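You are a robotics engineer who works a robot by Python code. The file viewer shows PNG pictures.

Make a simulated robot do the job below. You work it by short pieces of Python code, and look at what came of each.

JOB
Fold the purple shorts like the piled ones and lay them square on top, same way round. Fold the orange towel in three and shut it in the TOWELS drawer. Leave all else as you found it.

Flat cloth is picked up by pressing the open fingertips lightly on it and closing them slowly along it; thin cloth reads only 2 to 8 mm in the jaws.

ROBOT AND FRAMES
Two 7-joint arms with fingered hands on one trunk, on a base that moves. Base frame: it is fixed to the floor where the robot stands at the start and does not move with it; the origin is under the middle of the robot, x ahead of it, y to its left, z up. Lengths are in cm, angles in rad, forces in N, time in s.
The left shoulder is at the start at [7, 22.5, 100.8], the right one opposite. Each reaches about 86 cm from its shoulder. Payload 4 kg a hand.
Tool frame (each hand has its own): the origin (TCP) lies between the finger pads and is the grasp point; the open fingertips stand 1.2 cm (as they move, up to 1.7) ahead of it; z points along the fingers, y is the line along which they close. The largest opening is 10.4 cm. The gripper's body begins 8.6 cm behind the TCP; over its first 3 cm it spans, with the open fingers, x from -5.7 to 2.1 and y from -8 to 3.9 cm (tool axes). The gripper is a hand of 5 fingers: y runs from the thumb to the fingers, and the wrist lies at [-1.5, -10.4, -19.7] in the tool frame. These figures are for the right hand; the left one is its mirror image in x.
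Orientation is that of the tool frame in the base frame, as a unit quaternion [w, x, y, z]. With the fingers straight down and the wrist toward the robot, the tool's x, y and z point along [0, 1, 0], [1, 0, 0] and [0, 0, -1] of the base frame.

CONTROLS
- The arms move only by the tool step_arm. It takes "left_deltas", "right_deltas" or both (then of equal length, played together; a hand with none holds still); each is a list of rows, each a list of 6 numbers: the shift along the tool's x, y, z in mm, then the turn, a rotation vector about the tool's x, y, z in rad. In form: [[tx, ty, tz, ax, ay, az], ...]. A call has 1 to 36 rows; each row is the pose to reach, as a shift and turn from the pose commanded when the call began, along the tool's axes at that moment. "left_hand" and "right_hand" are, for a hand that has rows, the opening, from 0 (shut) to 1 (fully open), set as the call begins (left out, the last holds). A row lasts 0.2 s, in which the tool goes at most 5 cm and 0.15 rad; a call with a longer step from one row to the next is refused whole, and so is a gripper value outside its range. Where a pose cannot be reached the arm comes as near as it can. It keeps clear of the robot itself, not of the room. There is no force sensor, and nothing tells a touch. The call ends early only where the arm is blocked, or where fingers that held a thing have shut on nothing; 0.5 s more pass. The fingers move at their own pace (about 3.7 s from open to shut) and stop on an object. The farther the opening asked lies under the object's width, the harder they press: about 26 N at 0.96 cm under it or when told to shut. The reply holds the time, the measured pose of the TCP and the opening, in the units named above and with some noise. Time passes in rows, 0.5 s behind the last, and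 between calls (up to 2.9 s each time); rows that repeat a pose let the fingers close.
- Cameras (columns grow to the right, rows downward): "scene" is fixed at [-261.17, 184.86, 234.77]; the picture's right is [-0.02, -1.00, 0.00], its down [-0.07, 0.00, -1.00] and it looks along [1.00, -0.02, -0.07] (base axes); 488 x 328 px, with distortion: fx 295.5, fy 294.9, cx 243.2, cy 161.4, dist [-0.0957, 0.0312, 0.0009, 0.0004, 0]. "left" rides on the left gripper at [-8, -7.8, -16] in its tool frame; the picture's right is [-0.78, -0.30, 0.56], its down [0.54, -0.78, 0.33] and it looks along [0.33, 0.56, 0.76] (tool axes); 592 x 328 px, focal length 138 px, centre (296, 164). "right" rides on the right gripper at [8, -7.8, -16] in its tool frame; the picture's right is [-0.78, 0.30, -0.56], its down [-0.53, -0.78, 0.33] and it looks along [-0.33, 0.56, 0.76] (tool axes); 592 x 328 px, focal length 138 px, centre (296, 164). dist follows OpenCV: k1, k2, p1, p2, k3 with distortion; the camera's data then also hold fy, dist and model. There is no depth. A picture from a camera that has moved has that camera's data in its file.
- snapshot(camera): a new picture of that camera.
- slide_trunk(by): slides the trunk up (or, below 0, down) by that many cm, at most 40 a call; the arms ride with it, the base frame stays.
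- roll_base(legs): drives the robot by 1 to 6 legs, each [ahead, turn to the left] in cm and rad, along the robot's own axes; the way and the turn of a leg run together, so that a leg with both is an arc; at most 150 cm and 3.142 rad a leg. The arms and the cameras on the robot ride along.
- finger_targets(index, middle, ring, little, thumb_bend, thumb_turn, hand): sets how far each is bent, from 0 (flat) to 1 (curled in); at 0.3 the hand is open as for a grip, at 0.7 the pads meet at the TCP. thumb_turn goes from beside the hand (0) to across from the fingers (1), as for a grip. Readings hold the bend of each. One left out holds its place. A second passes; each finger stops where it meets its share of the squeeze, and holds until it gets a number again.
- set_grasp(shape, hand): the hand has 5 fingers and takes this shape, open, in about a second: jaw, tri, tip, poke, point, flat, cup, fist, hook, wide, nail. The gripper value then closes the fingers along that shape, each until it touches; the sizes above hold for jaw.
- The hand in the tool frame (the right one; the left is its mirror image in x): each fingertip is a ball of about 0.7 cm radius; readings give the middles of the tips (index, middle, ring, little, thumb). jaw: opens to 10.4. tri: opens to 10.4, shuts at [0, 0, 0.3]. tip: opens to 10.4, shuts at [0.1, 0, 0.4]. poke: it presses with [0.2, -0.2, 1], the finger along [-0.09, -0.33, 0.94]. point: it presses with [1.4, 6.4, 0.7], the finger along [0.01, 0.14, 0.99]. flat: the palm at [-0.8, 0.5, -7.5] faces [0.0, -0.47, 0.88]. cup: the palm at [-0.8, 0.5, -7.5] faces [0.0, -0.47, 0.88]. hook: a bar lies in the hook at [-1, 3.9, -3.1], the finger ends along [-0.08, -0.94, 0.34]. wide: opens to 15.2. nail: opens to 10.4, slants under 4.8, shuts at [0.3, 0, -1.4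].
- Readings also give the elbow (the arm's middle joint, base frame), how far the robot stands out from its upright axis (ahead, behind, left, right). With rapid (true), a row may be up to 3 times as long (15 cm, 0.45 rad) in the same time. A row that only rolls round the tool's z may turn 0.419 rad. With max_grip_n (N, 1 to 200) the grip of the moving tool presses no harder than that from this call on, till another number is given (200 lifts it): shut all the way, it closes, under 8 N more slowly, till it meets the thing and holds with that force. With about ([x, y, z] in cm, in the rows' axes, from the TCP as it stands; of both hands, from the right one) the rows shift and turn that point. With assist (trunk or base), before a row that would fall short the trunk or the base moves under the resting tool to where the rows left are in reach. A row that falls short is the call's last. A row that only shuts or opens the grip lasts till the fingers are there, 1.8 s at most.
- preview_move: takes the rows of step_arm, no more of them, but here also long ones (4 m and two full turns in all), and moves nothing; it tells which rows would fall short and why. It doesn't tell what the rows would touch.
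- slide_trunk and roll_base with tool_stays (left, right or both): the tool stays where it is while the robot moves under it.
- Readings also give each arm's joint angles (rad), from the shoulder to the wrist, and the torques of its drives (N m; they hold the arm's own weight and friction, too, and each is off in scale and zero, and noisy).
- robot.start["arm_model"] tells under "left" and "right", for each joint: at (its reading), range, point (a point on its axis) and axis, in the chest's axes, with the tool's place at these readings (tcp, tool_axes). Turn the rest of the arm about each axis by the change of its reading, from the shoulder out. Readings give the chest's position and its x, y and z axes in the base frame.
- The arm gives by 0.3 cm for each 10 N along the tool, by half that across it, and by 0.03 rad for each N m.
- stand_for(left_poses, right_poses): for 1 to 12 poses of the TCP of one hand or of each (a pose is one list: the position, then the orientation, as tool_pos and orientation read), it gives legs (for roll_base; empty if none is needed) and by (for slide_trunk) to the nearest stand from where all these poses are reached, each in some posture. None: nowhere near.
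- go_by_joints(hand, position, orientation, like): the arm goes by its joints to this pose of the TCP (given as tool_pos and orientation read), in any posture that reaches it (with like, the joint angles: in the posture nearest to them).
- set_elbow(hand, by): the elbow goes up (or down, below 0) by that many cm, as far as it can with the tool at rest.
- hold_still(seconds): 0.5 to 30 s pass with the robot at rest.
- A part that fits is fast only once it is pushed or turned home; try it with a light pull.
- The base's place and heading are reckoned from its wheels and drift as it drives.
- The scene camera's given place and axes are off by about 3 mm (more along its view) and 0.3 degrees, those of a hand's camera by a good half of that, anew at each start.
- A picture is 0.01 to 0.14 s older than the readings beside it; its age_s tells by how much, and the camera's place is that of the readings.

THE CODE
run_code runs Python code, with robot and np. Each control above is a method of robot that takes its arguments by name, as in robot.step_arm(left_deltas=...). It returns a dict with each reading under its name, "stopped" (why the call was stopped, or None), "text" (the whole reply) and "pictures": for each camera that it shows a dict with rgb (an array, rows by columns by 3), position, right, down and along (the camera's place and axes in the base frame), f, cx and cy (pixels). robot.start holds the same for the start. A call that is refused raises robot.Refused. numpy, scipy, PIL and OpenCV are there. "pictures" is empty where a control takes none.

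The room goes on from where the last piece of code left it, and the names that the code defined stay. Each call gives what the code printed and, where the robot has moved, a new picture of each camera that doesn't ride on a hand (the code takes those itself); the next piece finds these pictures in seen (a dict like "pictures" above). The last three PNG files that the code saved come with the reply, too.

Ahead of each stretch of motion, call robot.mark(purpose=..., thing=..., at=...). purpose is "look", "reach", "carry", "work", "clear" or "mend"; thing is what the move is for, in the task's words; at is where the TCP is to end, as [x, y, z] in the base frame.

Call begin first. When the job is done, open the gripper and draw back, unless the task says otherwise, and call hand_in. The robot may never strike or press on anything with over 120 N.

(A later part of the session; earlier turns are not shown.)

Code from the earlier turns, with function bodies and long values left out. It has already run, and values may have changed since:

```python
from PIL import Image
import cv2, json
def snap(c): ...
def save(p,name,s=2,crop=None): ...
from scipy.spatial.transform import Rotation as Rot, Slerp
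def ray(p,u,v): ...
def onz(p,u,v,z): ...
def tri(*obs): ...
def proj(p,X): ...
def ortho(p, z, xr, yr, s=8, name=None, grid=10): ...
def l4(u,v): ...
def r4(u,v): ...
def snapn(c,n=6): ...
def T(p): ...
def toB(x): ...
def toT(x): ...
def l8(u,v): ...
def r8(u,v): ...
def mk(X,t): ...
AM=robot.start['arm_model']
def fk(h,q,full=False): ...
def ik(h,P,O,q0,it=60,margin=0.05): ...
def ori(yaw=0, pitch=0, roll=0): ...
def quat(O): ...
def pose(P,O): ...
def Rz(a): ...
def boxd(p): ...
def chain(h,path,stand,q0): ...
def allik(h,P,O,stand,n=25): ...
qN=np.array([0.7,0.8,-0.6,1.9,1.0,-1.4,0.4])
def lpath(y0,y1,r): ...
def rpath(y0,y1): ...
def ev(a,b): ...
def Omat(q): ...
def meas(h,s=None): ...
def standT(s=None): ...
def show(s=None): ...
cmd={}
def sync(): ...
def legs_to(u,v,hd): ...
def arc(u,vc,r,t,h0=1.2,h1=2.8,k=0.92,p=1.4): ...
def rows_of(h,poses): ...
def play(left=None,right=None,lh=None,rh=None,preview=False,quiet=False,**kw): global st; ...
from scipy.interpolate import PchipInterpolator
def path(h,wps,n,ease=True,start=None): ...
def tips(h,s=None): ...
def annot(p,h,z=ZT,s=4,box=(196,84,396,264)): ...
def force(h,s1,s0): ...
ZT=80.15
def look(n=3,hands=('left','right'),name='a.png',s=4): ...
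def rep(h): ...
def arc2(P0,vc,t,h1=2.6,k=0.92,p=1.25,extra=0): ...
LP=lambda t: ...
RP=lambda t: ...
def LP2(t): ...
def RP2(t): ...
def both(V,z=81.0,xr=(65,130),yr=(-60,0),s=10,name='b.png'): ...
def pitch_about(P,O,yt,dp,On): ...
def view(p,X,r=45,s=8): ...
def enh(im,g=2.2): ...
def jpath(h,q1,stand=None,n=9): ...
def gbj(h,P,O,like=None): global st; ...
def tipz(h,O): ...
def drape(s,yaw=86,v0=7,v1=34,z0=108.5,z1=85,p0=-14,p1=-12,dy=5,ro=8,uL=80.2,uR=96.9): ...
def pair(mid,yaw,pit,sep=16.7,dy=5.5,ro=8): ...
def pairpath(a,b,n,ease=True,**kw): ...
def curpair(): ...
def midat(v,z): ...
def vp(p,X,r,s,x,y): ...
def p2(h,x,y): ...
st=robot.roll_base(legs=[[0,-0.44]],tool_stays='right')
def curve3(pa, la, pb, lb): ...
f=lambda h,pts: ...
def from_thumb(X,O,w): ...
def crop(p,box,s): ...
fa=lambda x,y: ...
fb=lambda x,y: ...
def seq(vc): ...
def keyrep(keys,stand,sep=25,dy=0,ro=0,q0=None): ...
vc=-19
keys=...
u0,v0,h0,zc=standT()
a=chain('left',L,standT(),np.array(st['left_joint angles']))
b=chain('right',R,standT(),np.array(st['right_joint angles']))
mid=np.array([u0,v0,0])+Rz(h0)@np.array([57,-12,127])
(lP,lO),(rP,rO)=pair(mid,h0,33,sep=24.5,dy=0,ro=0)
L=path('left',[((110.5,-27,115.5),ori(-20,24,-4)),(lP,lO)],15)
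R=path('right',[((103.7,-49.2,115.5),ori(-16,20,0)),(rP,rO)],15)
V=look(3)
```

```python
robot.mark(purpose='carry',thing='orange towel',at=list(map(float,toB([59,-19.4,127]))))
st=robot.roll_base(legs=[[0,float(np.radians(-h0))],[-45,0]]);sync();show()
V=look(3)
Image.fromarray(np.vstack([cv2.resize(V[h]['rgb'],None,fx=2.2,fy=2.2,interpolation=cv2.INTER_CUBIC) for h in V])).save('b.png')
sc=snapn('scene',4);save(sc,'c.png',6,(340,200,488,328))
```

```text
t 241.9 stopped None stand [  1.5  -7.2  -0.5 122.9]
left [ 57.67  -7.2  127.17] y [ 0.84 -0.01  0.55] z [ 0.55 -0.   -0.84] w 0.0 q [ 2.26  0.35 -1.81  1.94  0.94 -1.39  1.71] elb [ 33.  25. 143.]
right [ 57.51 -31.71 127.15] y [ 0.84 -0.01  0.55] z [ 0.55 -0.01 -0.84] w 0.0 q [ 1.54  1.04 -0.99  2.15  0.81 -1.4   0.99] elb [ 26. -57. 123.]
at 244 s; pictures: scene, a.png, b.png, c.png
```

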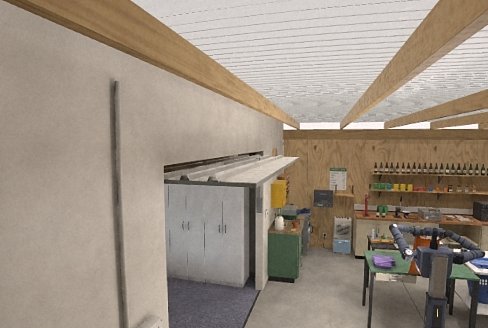

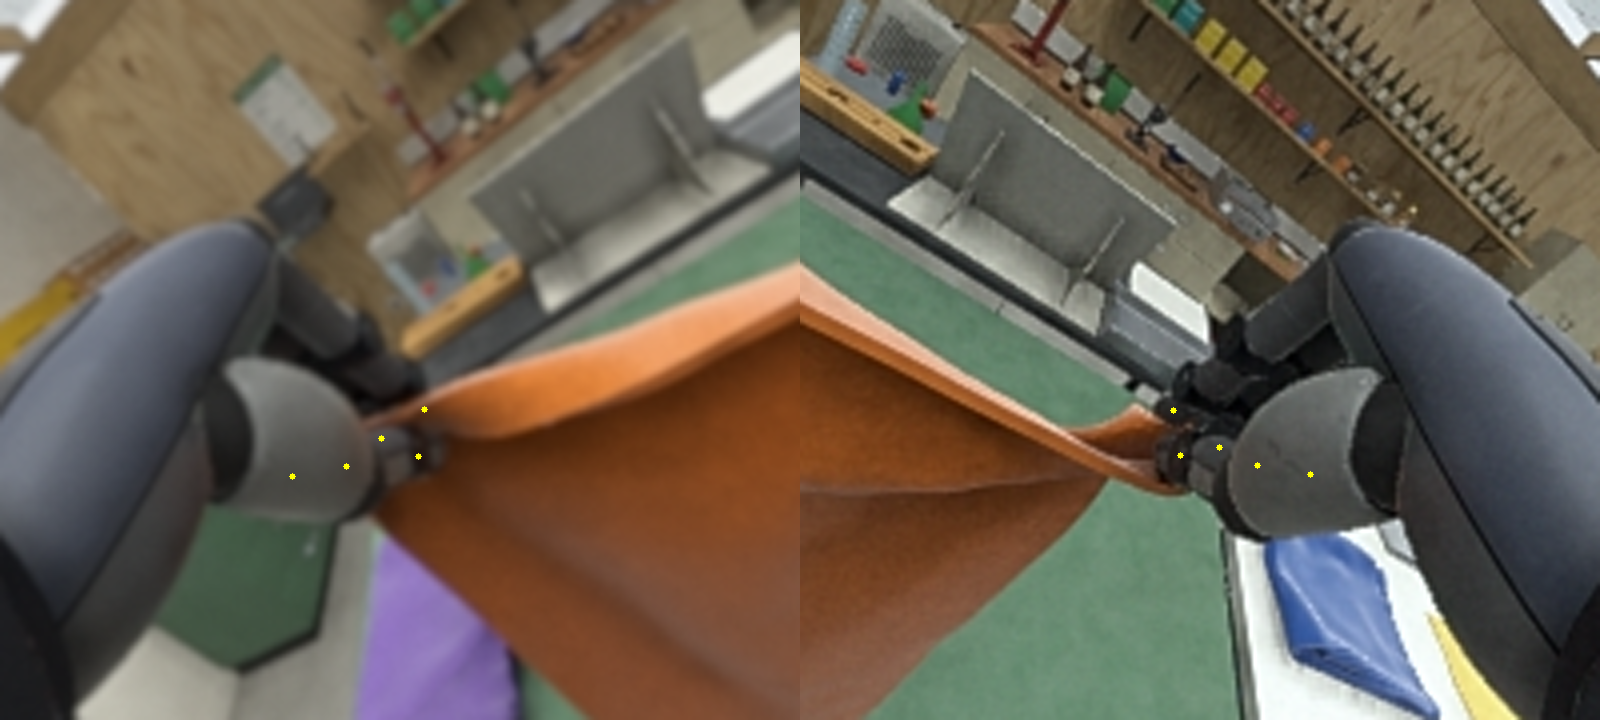

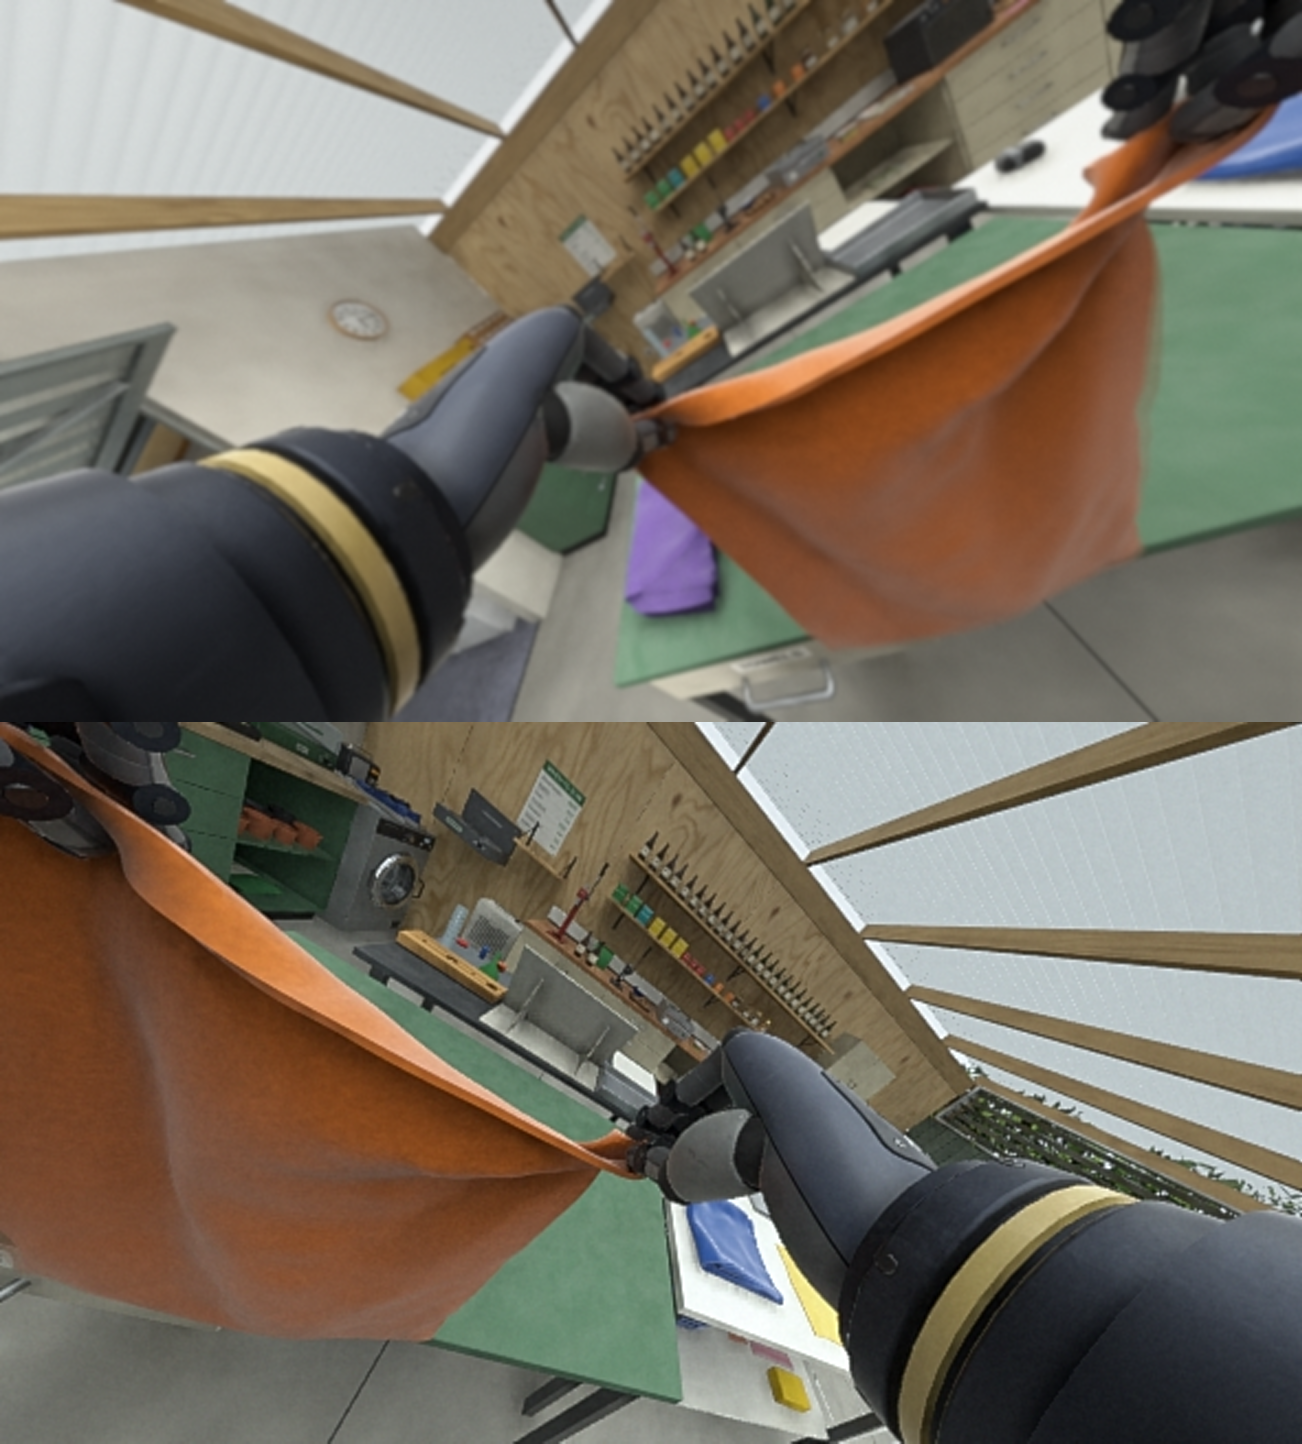

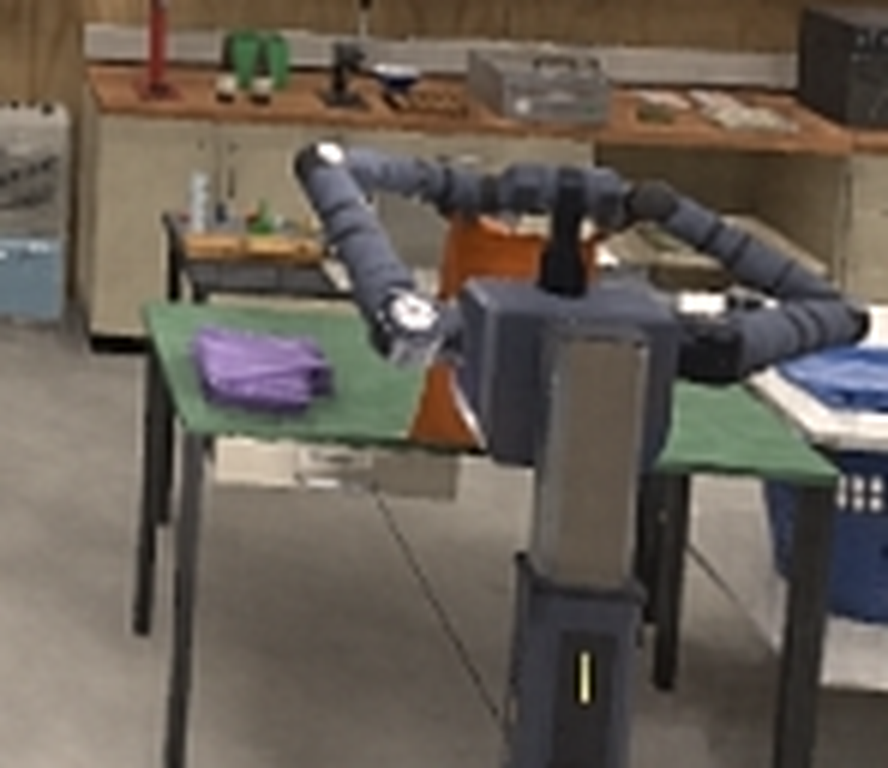

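```python
V={h:T(snap(h)) for h in ('left','right')}
Image.fromarray(np.vstack([crop(V['left'],(260,168,592,328),5),crop(V['right'],(0,168,332,328),5)])).save('a.png')
both(V,ZT,(50,140),(-85,50),6)
```

```text
at 244 s; pictures: a.png, b.png
```

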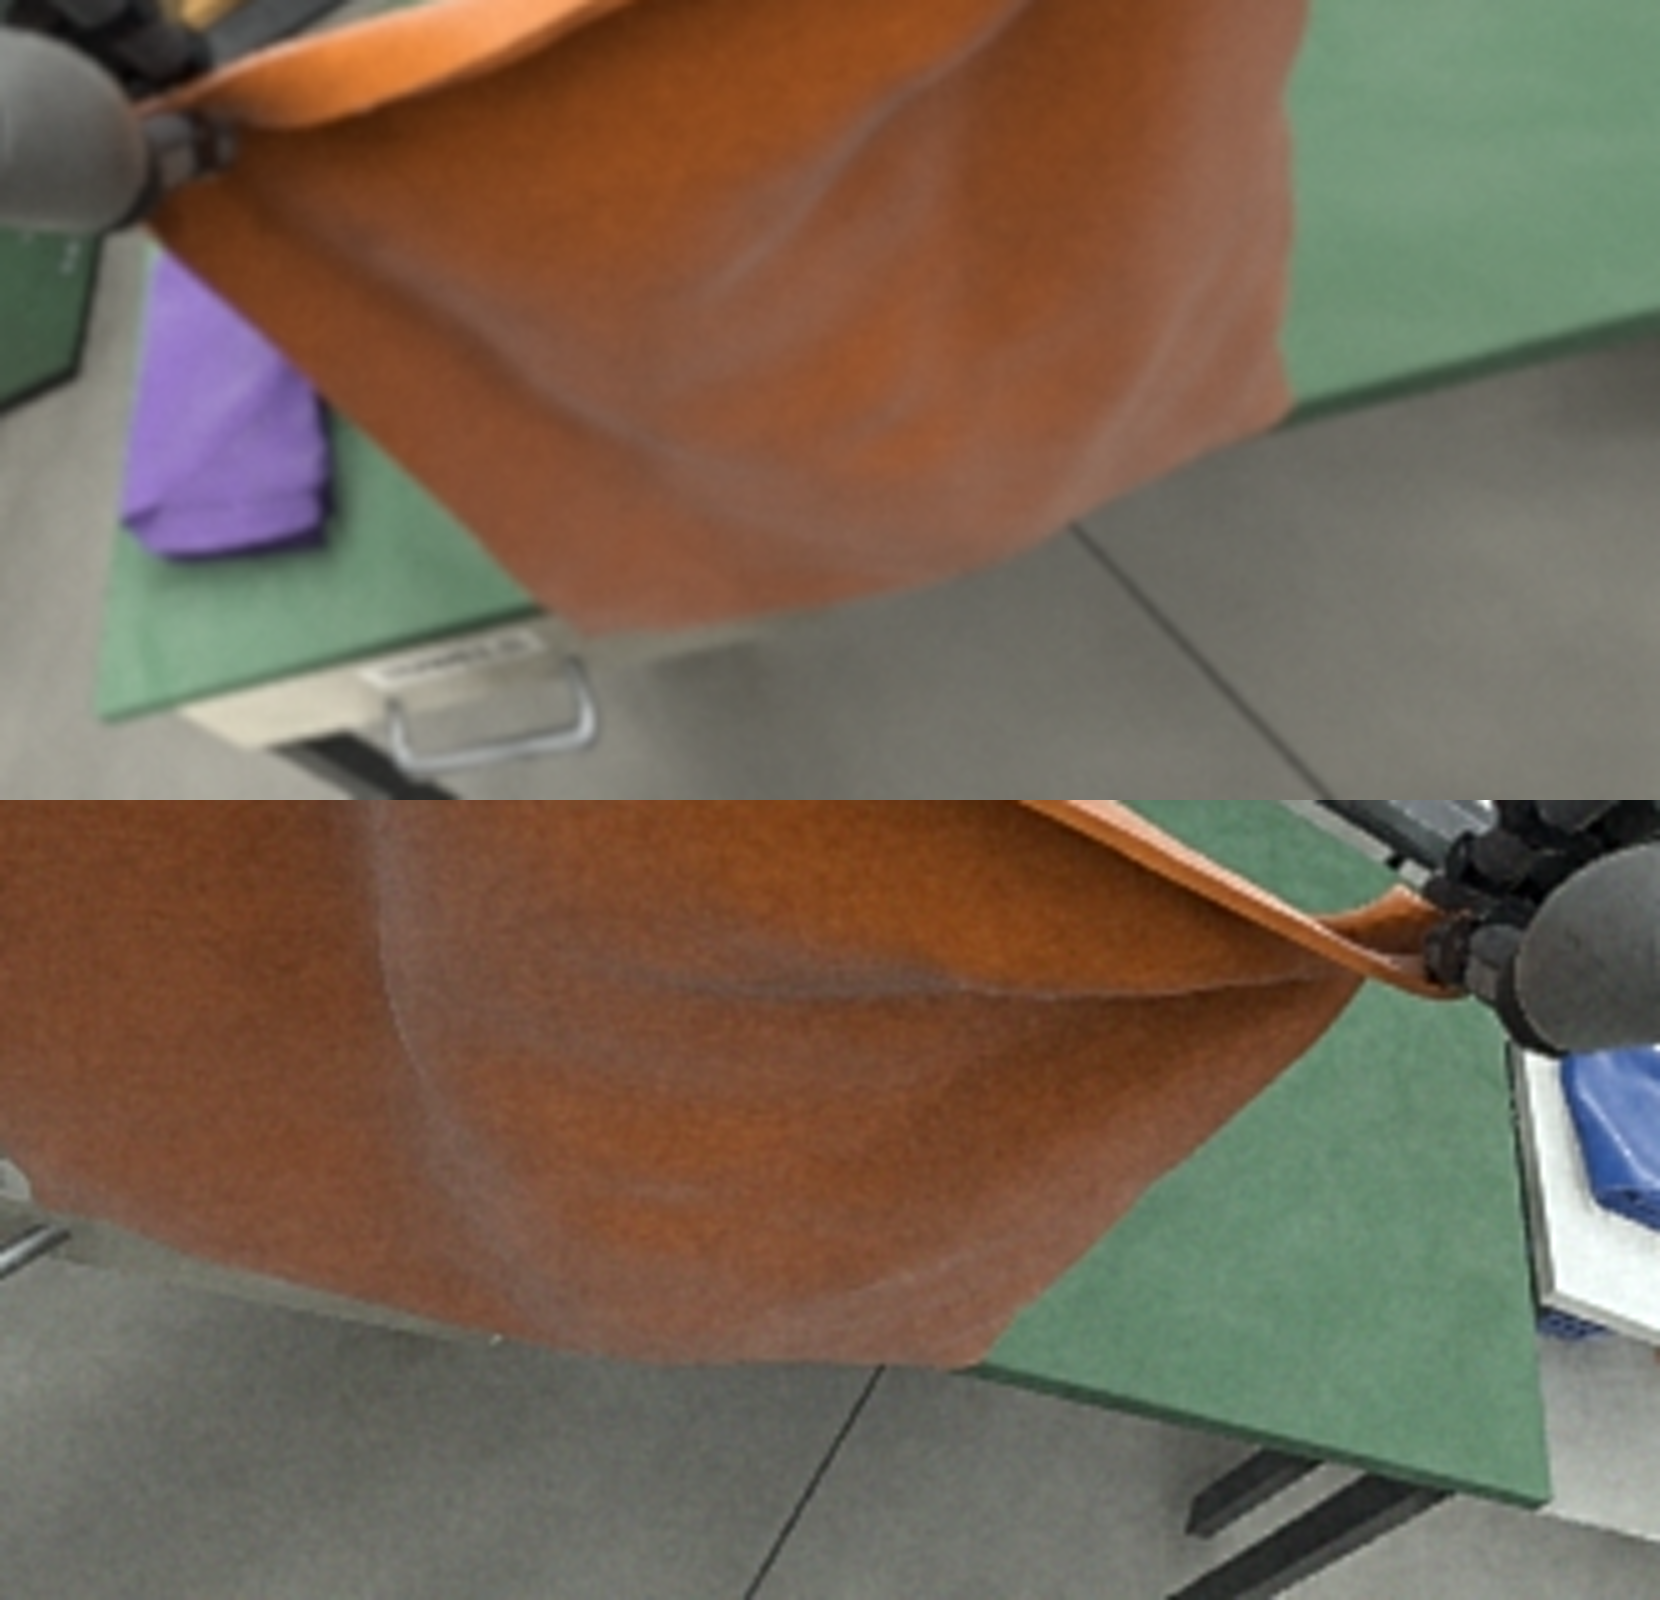

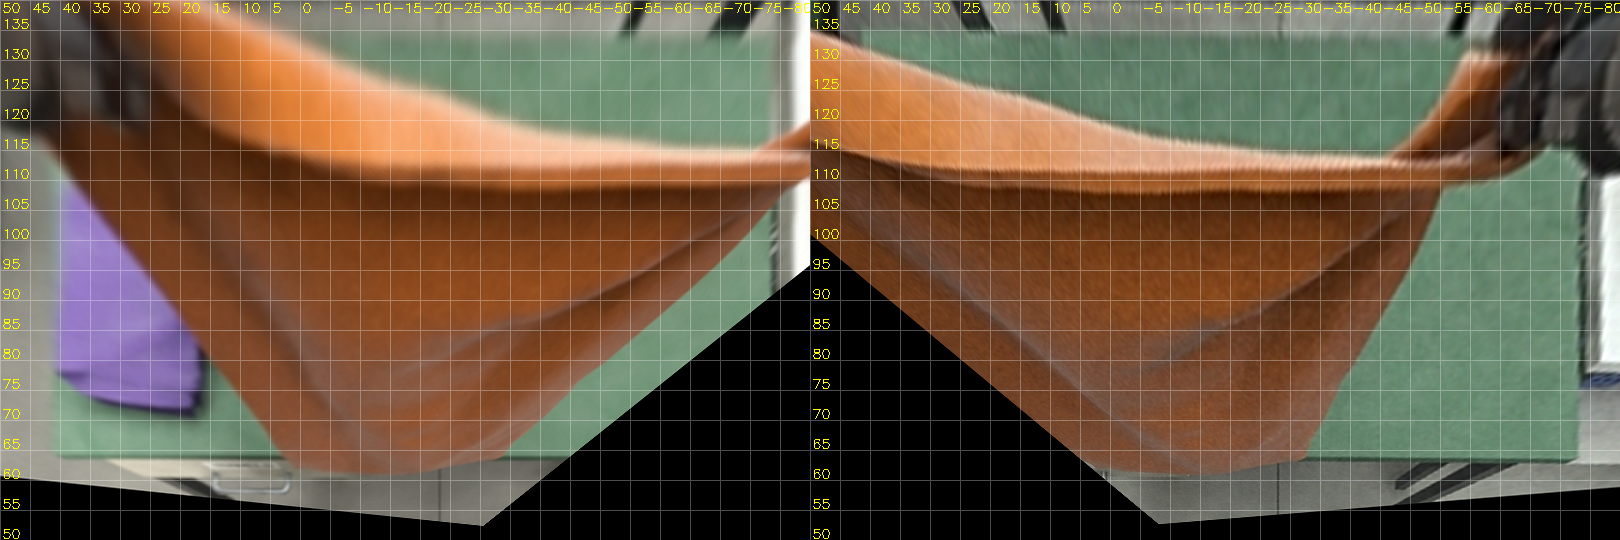

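```python
fa=lambda x,y:(260+(x+.5)/5-.5,168+(y+.5)/5-.5);fb=lambda x,y:(0+(x+.5)/5-.5,168+(y-800+.5)/5-.5)
print(tri((V['left'],*fa(590,637)),(V['right'],*fb(35,1205))))
print(tri((V['left'],*fa(1293,405)),(V['right'],*fb(985,1360))))
print(tri((V['left'],*fa(1283,345)),(V['right'],*fb(1022,1310))))
print(tri((V['left'],*fa(1283,100)),(V['right'],*fb(1150,1190))))
for p in [(100,715),(540,600),(1300,403),(1650,315)]: print(onz(V['left'],*fa(*p),ZT).round(1))
for p in [(990,1362),(1545,1497)]: print(onz(V['right'],*fb(*p),ZT).round(1))
sc=snapn('scene',8);im=enh(crop(sc,(380,235,450,300),12),1.5);Image.fromarray(im).save('c.png')
V=look(4)
Image.fromarray(np.vstack([enh(crop(V['left'],(330,228,560,318),7)),enh(crop(V['right'],(0,228,230,318),7))])).save('a.png')
```

```text
(array([58.77, -2.07, 89.55]), [0.02, 0.02])
(array([ 62.16, -32.  ,  85.03]), [0.01, 0.01])
(array([ 61.75, -31.53,  91.28]), [0.22, 0.22])
(array([ 60.13, -31.35, 107.07]), [0.11, 0.11])
[64.3 40.5 80.2]
[64.2  2.7 80.2]
[ 64.  -33.9  80.2]
[ 63.9 -44.6  80.2]
[ 64.  -33.1  80.2]
[ 63.7 -77.1  80.2]
at 244 s; pictures: c.png, a.png
```

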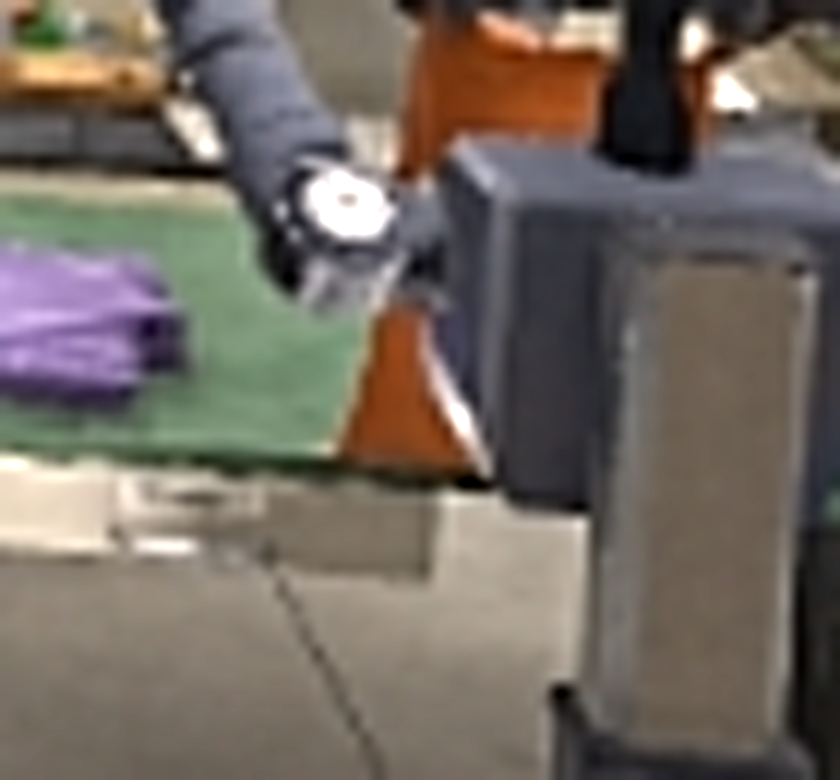

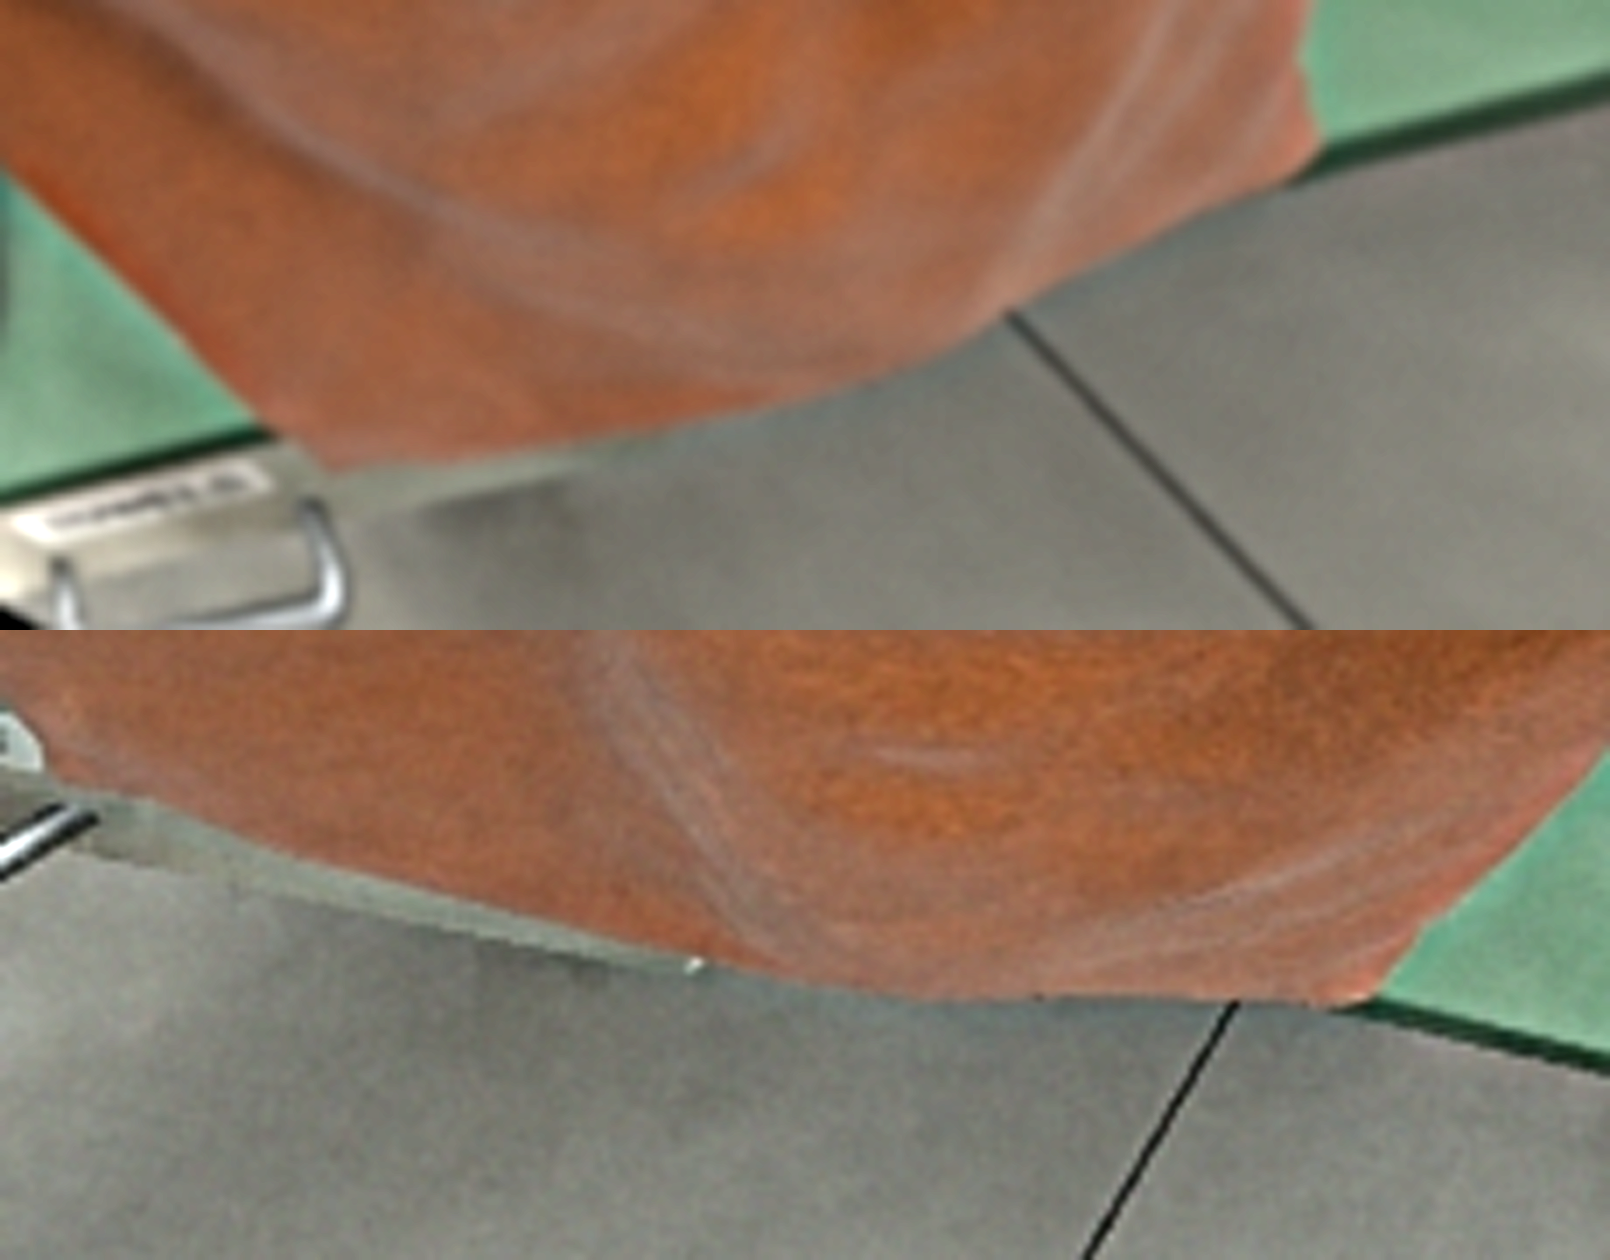

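```python
UE=64.0
def pp(keys,n,sep=24.5,ease=True,dy=0,ro=0):
    w=[pair(k[:3],k[3],k[4],sep=(k[5] if len(k)>5 else sep),dy=dy,ro=ro) for k in keys]
    pts=[curpair()]+[np.array(k[:5],float) for k in keys]
    d=np.r_[0,np.cumsum([max(1e-3,np.linalg.norm(b[:3]-a[:3]),25*np.radians(abs(b[3:]-a[3:]).max())) for a,b in zip(pts[:-1],pts[1:])])];d/=d[-1]
    t=np.arange(1,n+1)/n
    if ease: t=0.4*t+0.6*(0.5-0.5*np.cos(np.pi*t))
    t=np.clip(t,0,1);out=[]
    for i,h in enumerate(('left','right')):
        ps=[cmd[h]]+[x[i] for x in w]
        f=PchipInterpolator(d,np.array([p[0] for p in ps]));sl=Slerp(d,Rot.from_matrix([p[1] for p in ps]))
        out.append([(f(x),sl(x).as_matrix()) for x in t])
    return out
def chk(L,R):
    a=chain('left',L,standT(),np.array(st['left_joint angles']));b=chain('right',R,standT(),np.array(st['right_joint angles']))
    print(ev(a,b),a[-1]['q'].round(2),b[-1]['q'].round(2),'q2max',round(max(o['q'][1] for o in a),2),round(max(o['q'][1] for o in b),2))
L,R=pp([[53.5,-19.5,121,-.3,30],[53.5,-19.5,108,-.3,22],[57,-19.5,99,-.3,15]],15)
chk(L,R);r=play(L,R,preview=True)
```

```text
[0.02, 39.94, 27.74, 13.67, 24.5, 115.5, 0.14] [ 1.82  0.26 -2.09  1.92  0.7  -1.28  1.98] [ 1.09  1.09 -1.26  2.14  0.5  -1.14  1.19] q2max 0.36 1.2
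every row is in reach
left fingertips at the last pose, as now bent (base frame): [[53.0, -24.6, 98.5], [53.4, -22.8, 98.6], [53.4, -21.2, 98.9], [53.7, -19.8, 100.1], [51.9, -23.5, 98.3]]
right fingertips at the last pose, as now bent (base frame): [[45.9, -46.7, 98.5], [44.9, -48.5, 98.6], [44.3, -49.9, 98.8], [43.8, -51.3, 100.1], [44.4, -47.0, 98.3]]
at 244 s; pictures: scene
```

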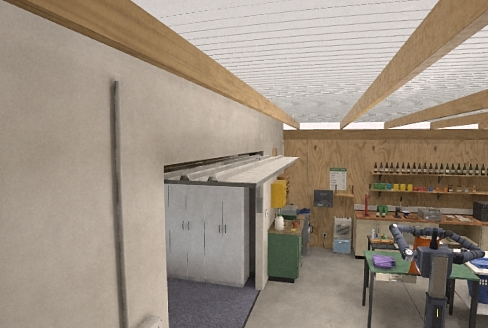

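```python
robot.mark(purpose='carry',thing='orange towel',at=list(map(float,toB([57,-19.5,99]))))
play(L,R)
V=look(3)
Image.fromarray(np.vstack([cv2.resize(V[h]['rgb'],None,fx=2.2,fy=2.2,interpolation=cv2.INTER_CUBIC) for h in V])).save('b.png')
sc=snapn('scene',4);save(sc,'c.png',6,(340,200,488,328))
```

```text
t 247.8 stopped None stand [  1.5  -7.2  -0.5 122.9]
left [57.3  -7.26 98.82] y [ 0.97 -0.01  0.25] z [ 0.25 -0.01 -0.97] w 0.0 q [ 1.81  0.26 -2.08  1.9   0.7  -1.26  1.97] elb [ 40.  22. 130.]
right [ 57.17 -31.77  98.84] y [ 0.97 -0.01  0.25] z [ 0.25 -0.   -0.97] w 0.0 q [ 1.08  1.08 -1.25  2.11  0.51 -1.13  1.17] elb [ 23. -58. 115.]
at 252 s; pictures: scene, a.png, b.png, c.png
```

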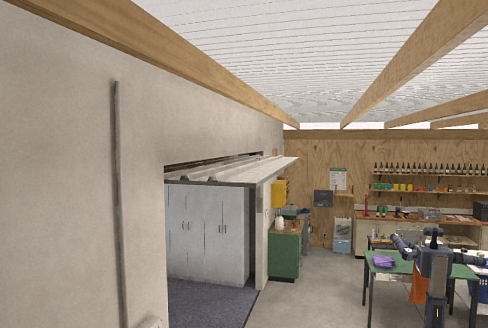

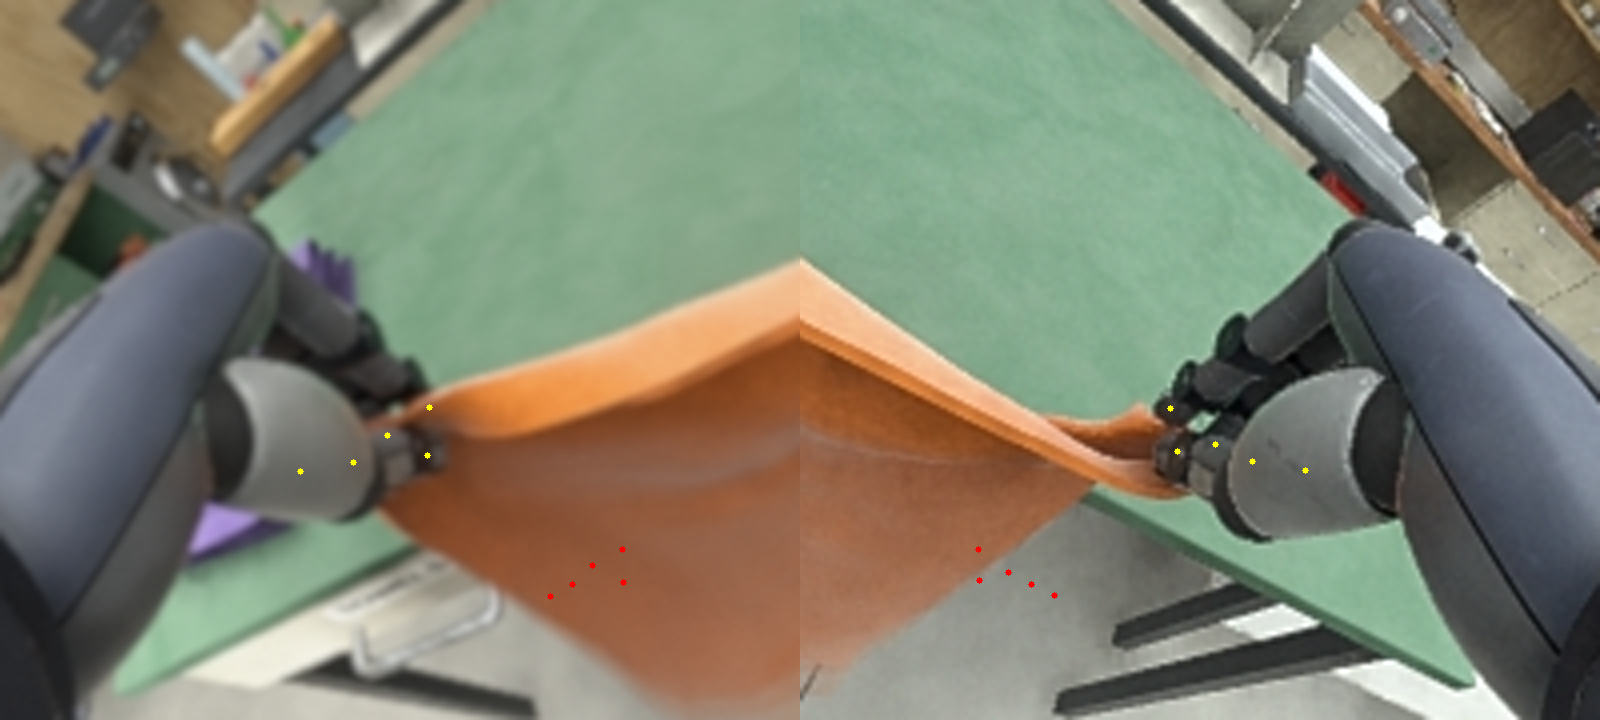

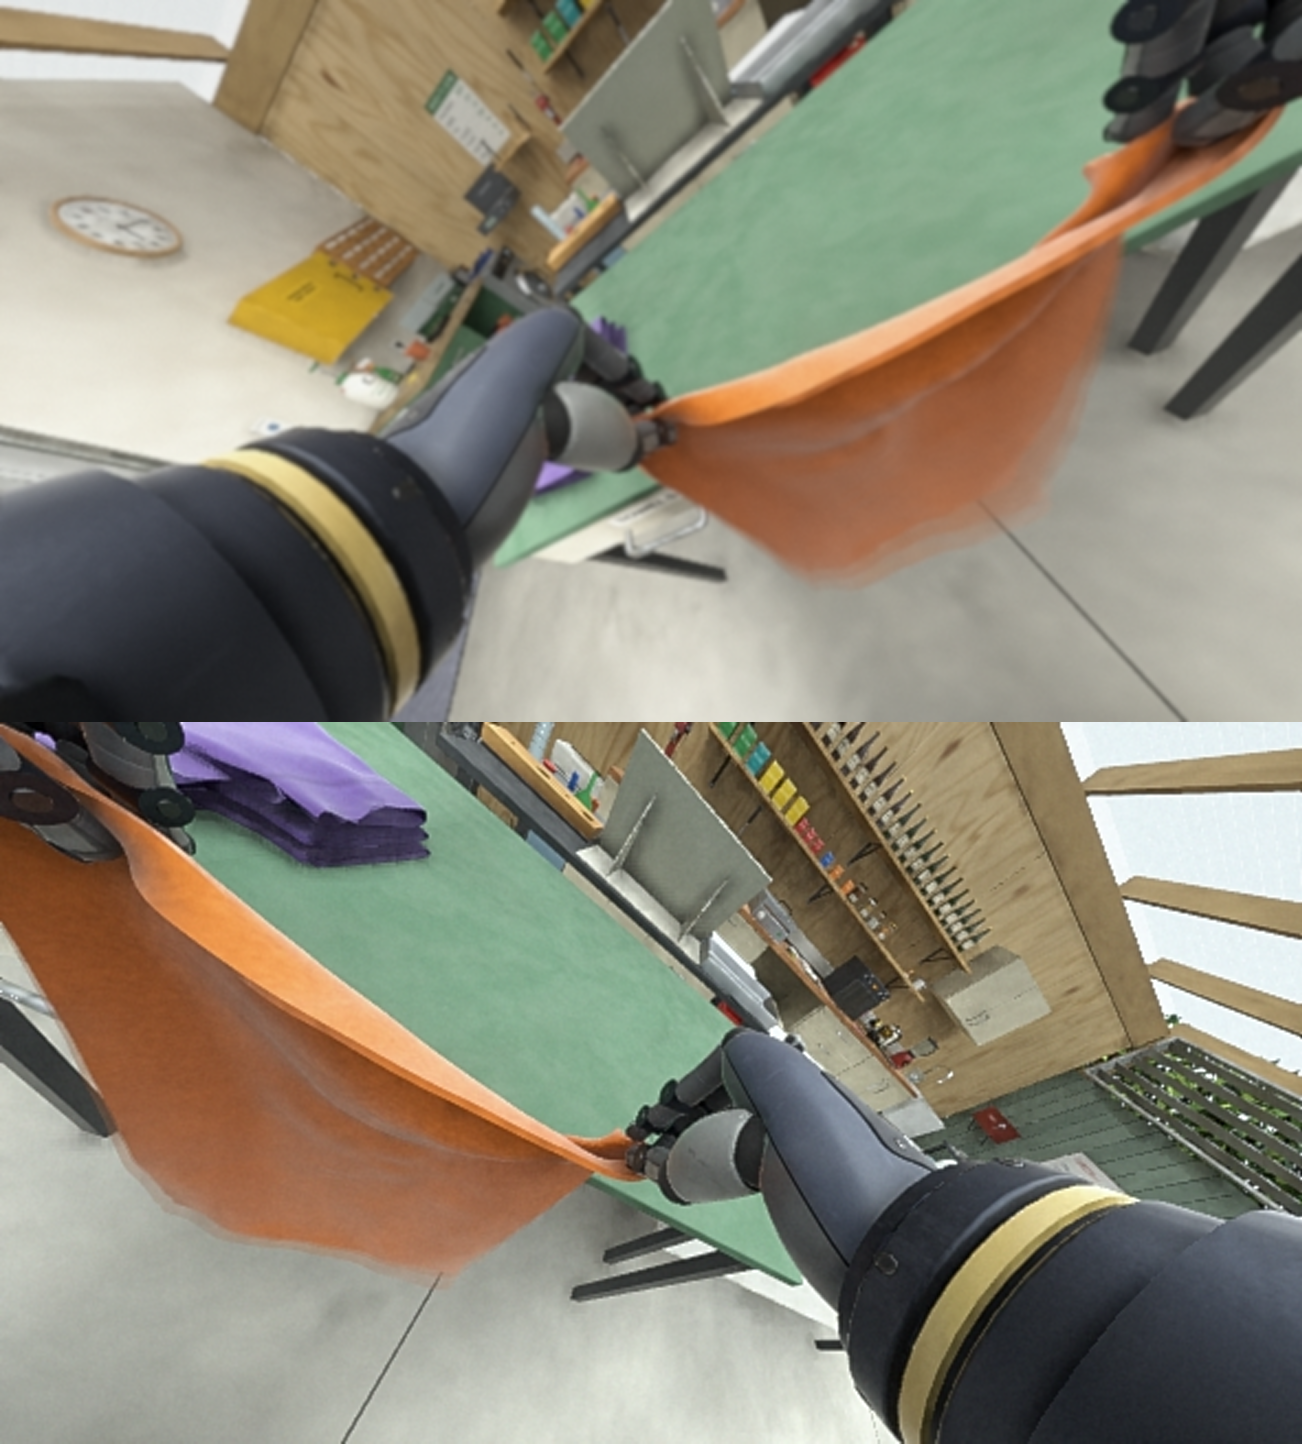

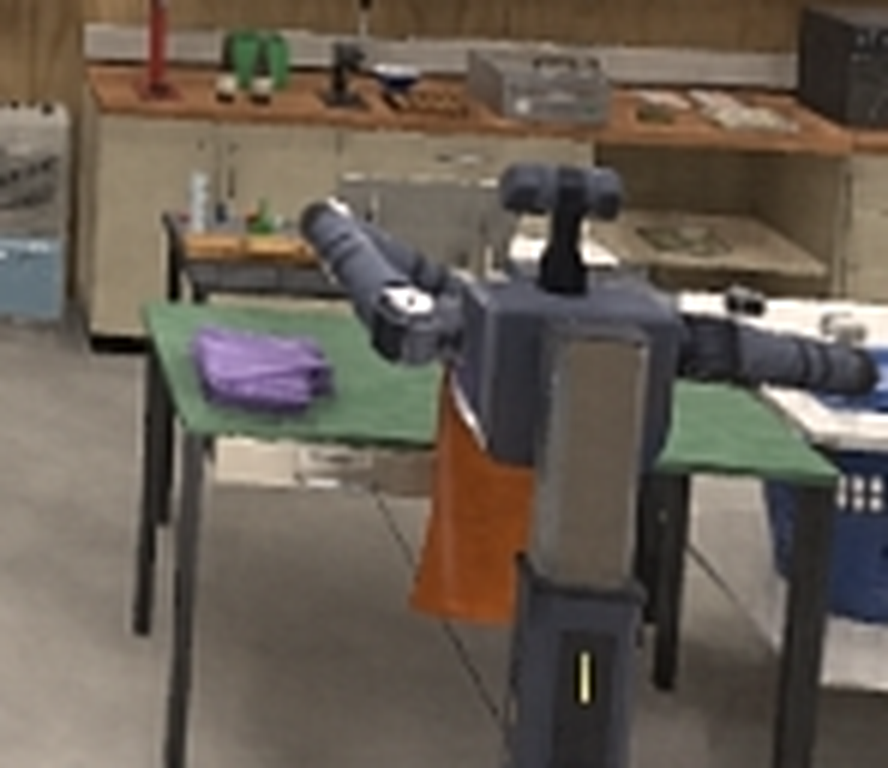

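```python
sc=T(snap('scene'));V={h:T(snap(h)) for h in ('left','right')}
print(tri((sc,340+413/6,200+606/6),(V['left'],815/2.2,578/2.2)))
robot.mark(purpose='carry',thing='orange towel',at=list(map(float,toB([80.5,-19.5,99]))))
st=robot.roll_base(legs=[[23.5,0.008]]);sync();show()
V=look(3)
Image.fromarray(np.vstack([cv2.resize(V[h]['rgb'],None,fx=2.2,fy=2.2,interpolation=cv2.INTER_CUBIC) for h in V])).save('b.png')
sc=snapn('scene',4);save(sc,'c.png',6,(340,200,488,328))
```

```text
(array([54.66, -0.32, 49.38]), [0.63, 0.63])
t 253.7 stopped None stand [ 24.8  -7.2  -0.4 122.9]
left [81.32 -7.02 98.79] y [0.97 0.   0.25] z [ 0.25 -0.   -0.97] w 0.0 q [ 1.81  0.26 -2.08  1.9   0.7  -1.26  1.97] elb [ 64.  22. 130.]
right [ 81.35 -31.55  98.79] y [0.97 0.   0.25] z [ 0.25  0.   -0.97] w 0.0 q [ 1.08  1.08 -1.25  2.11  0.51 -1.13  1.17] elb [ 47. -58. 115.]
at 258 s; pictures: scene, a.png, b.png, c.png
```

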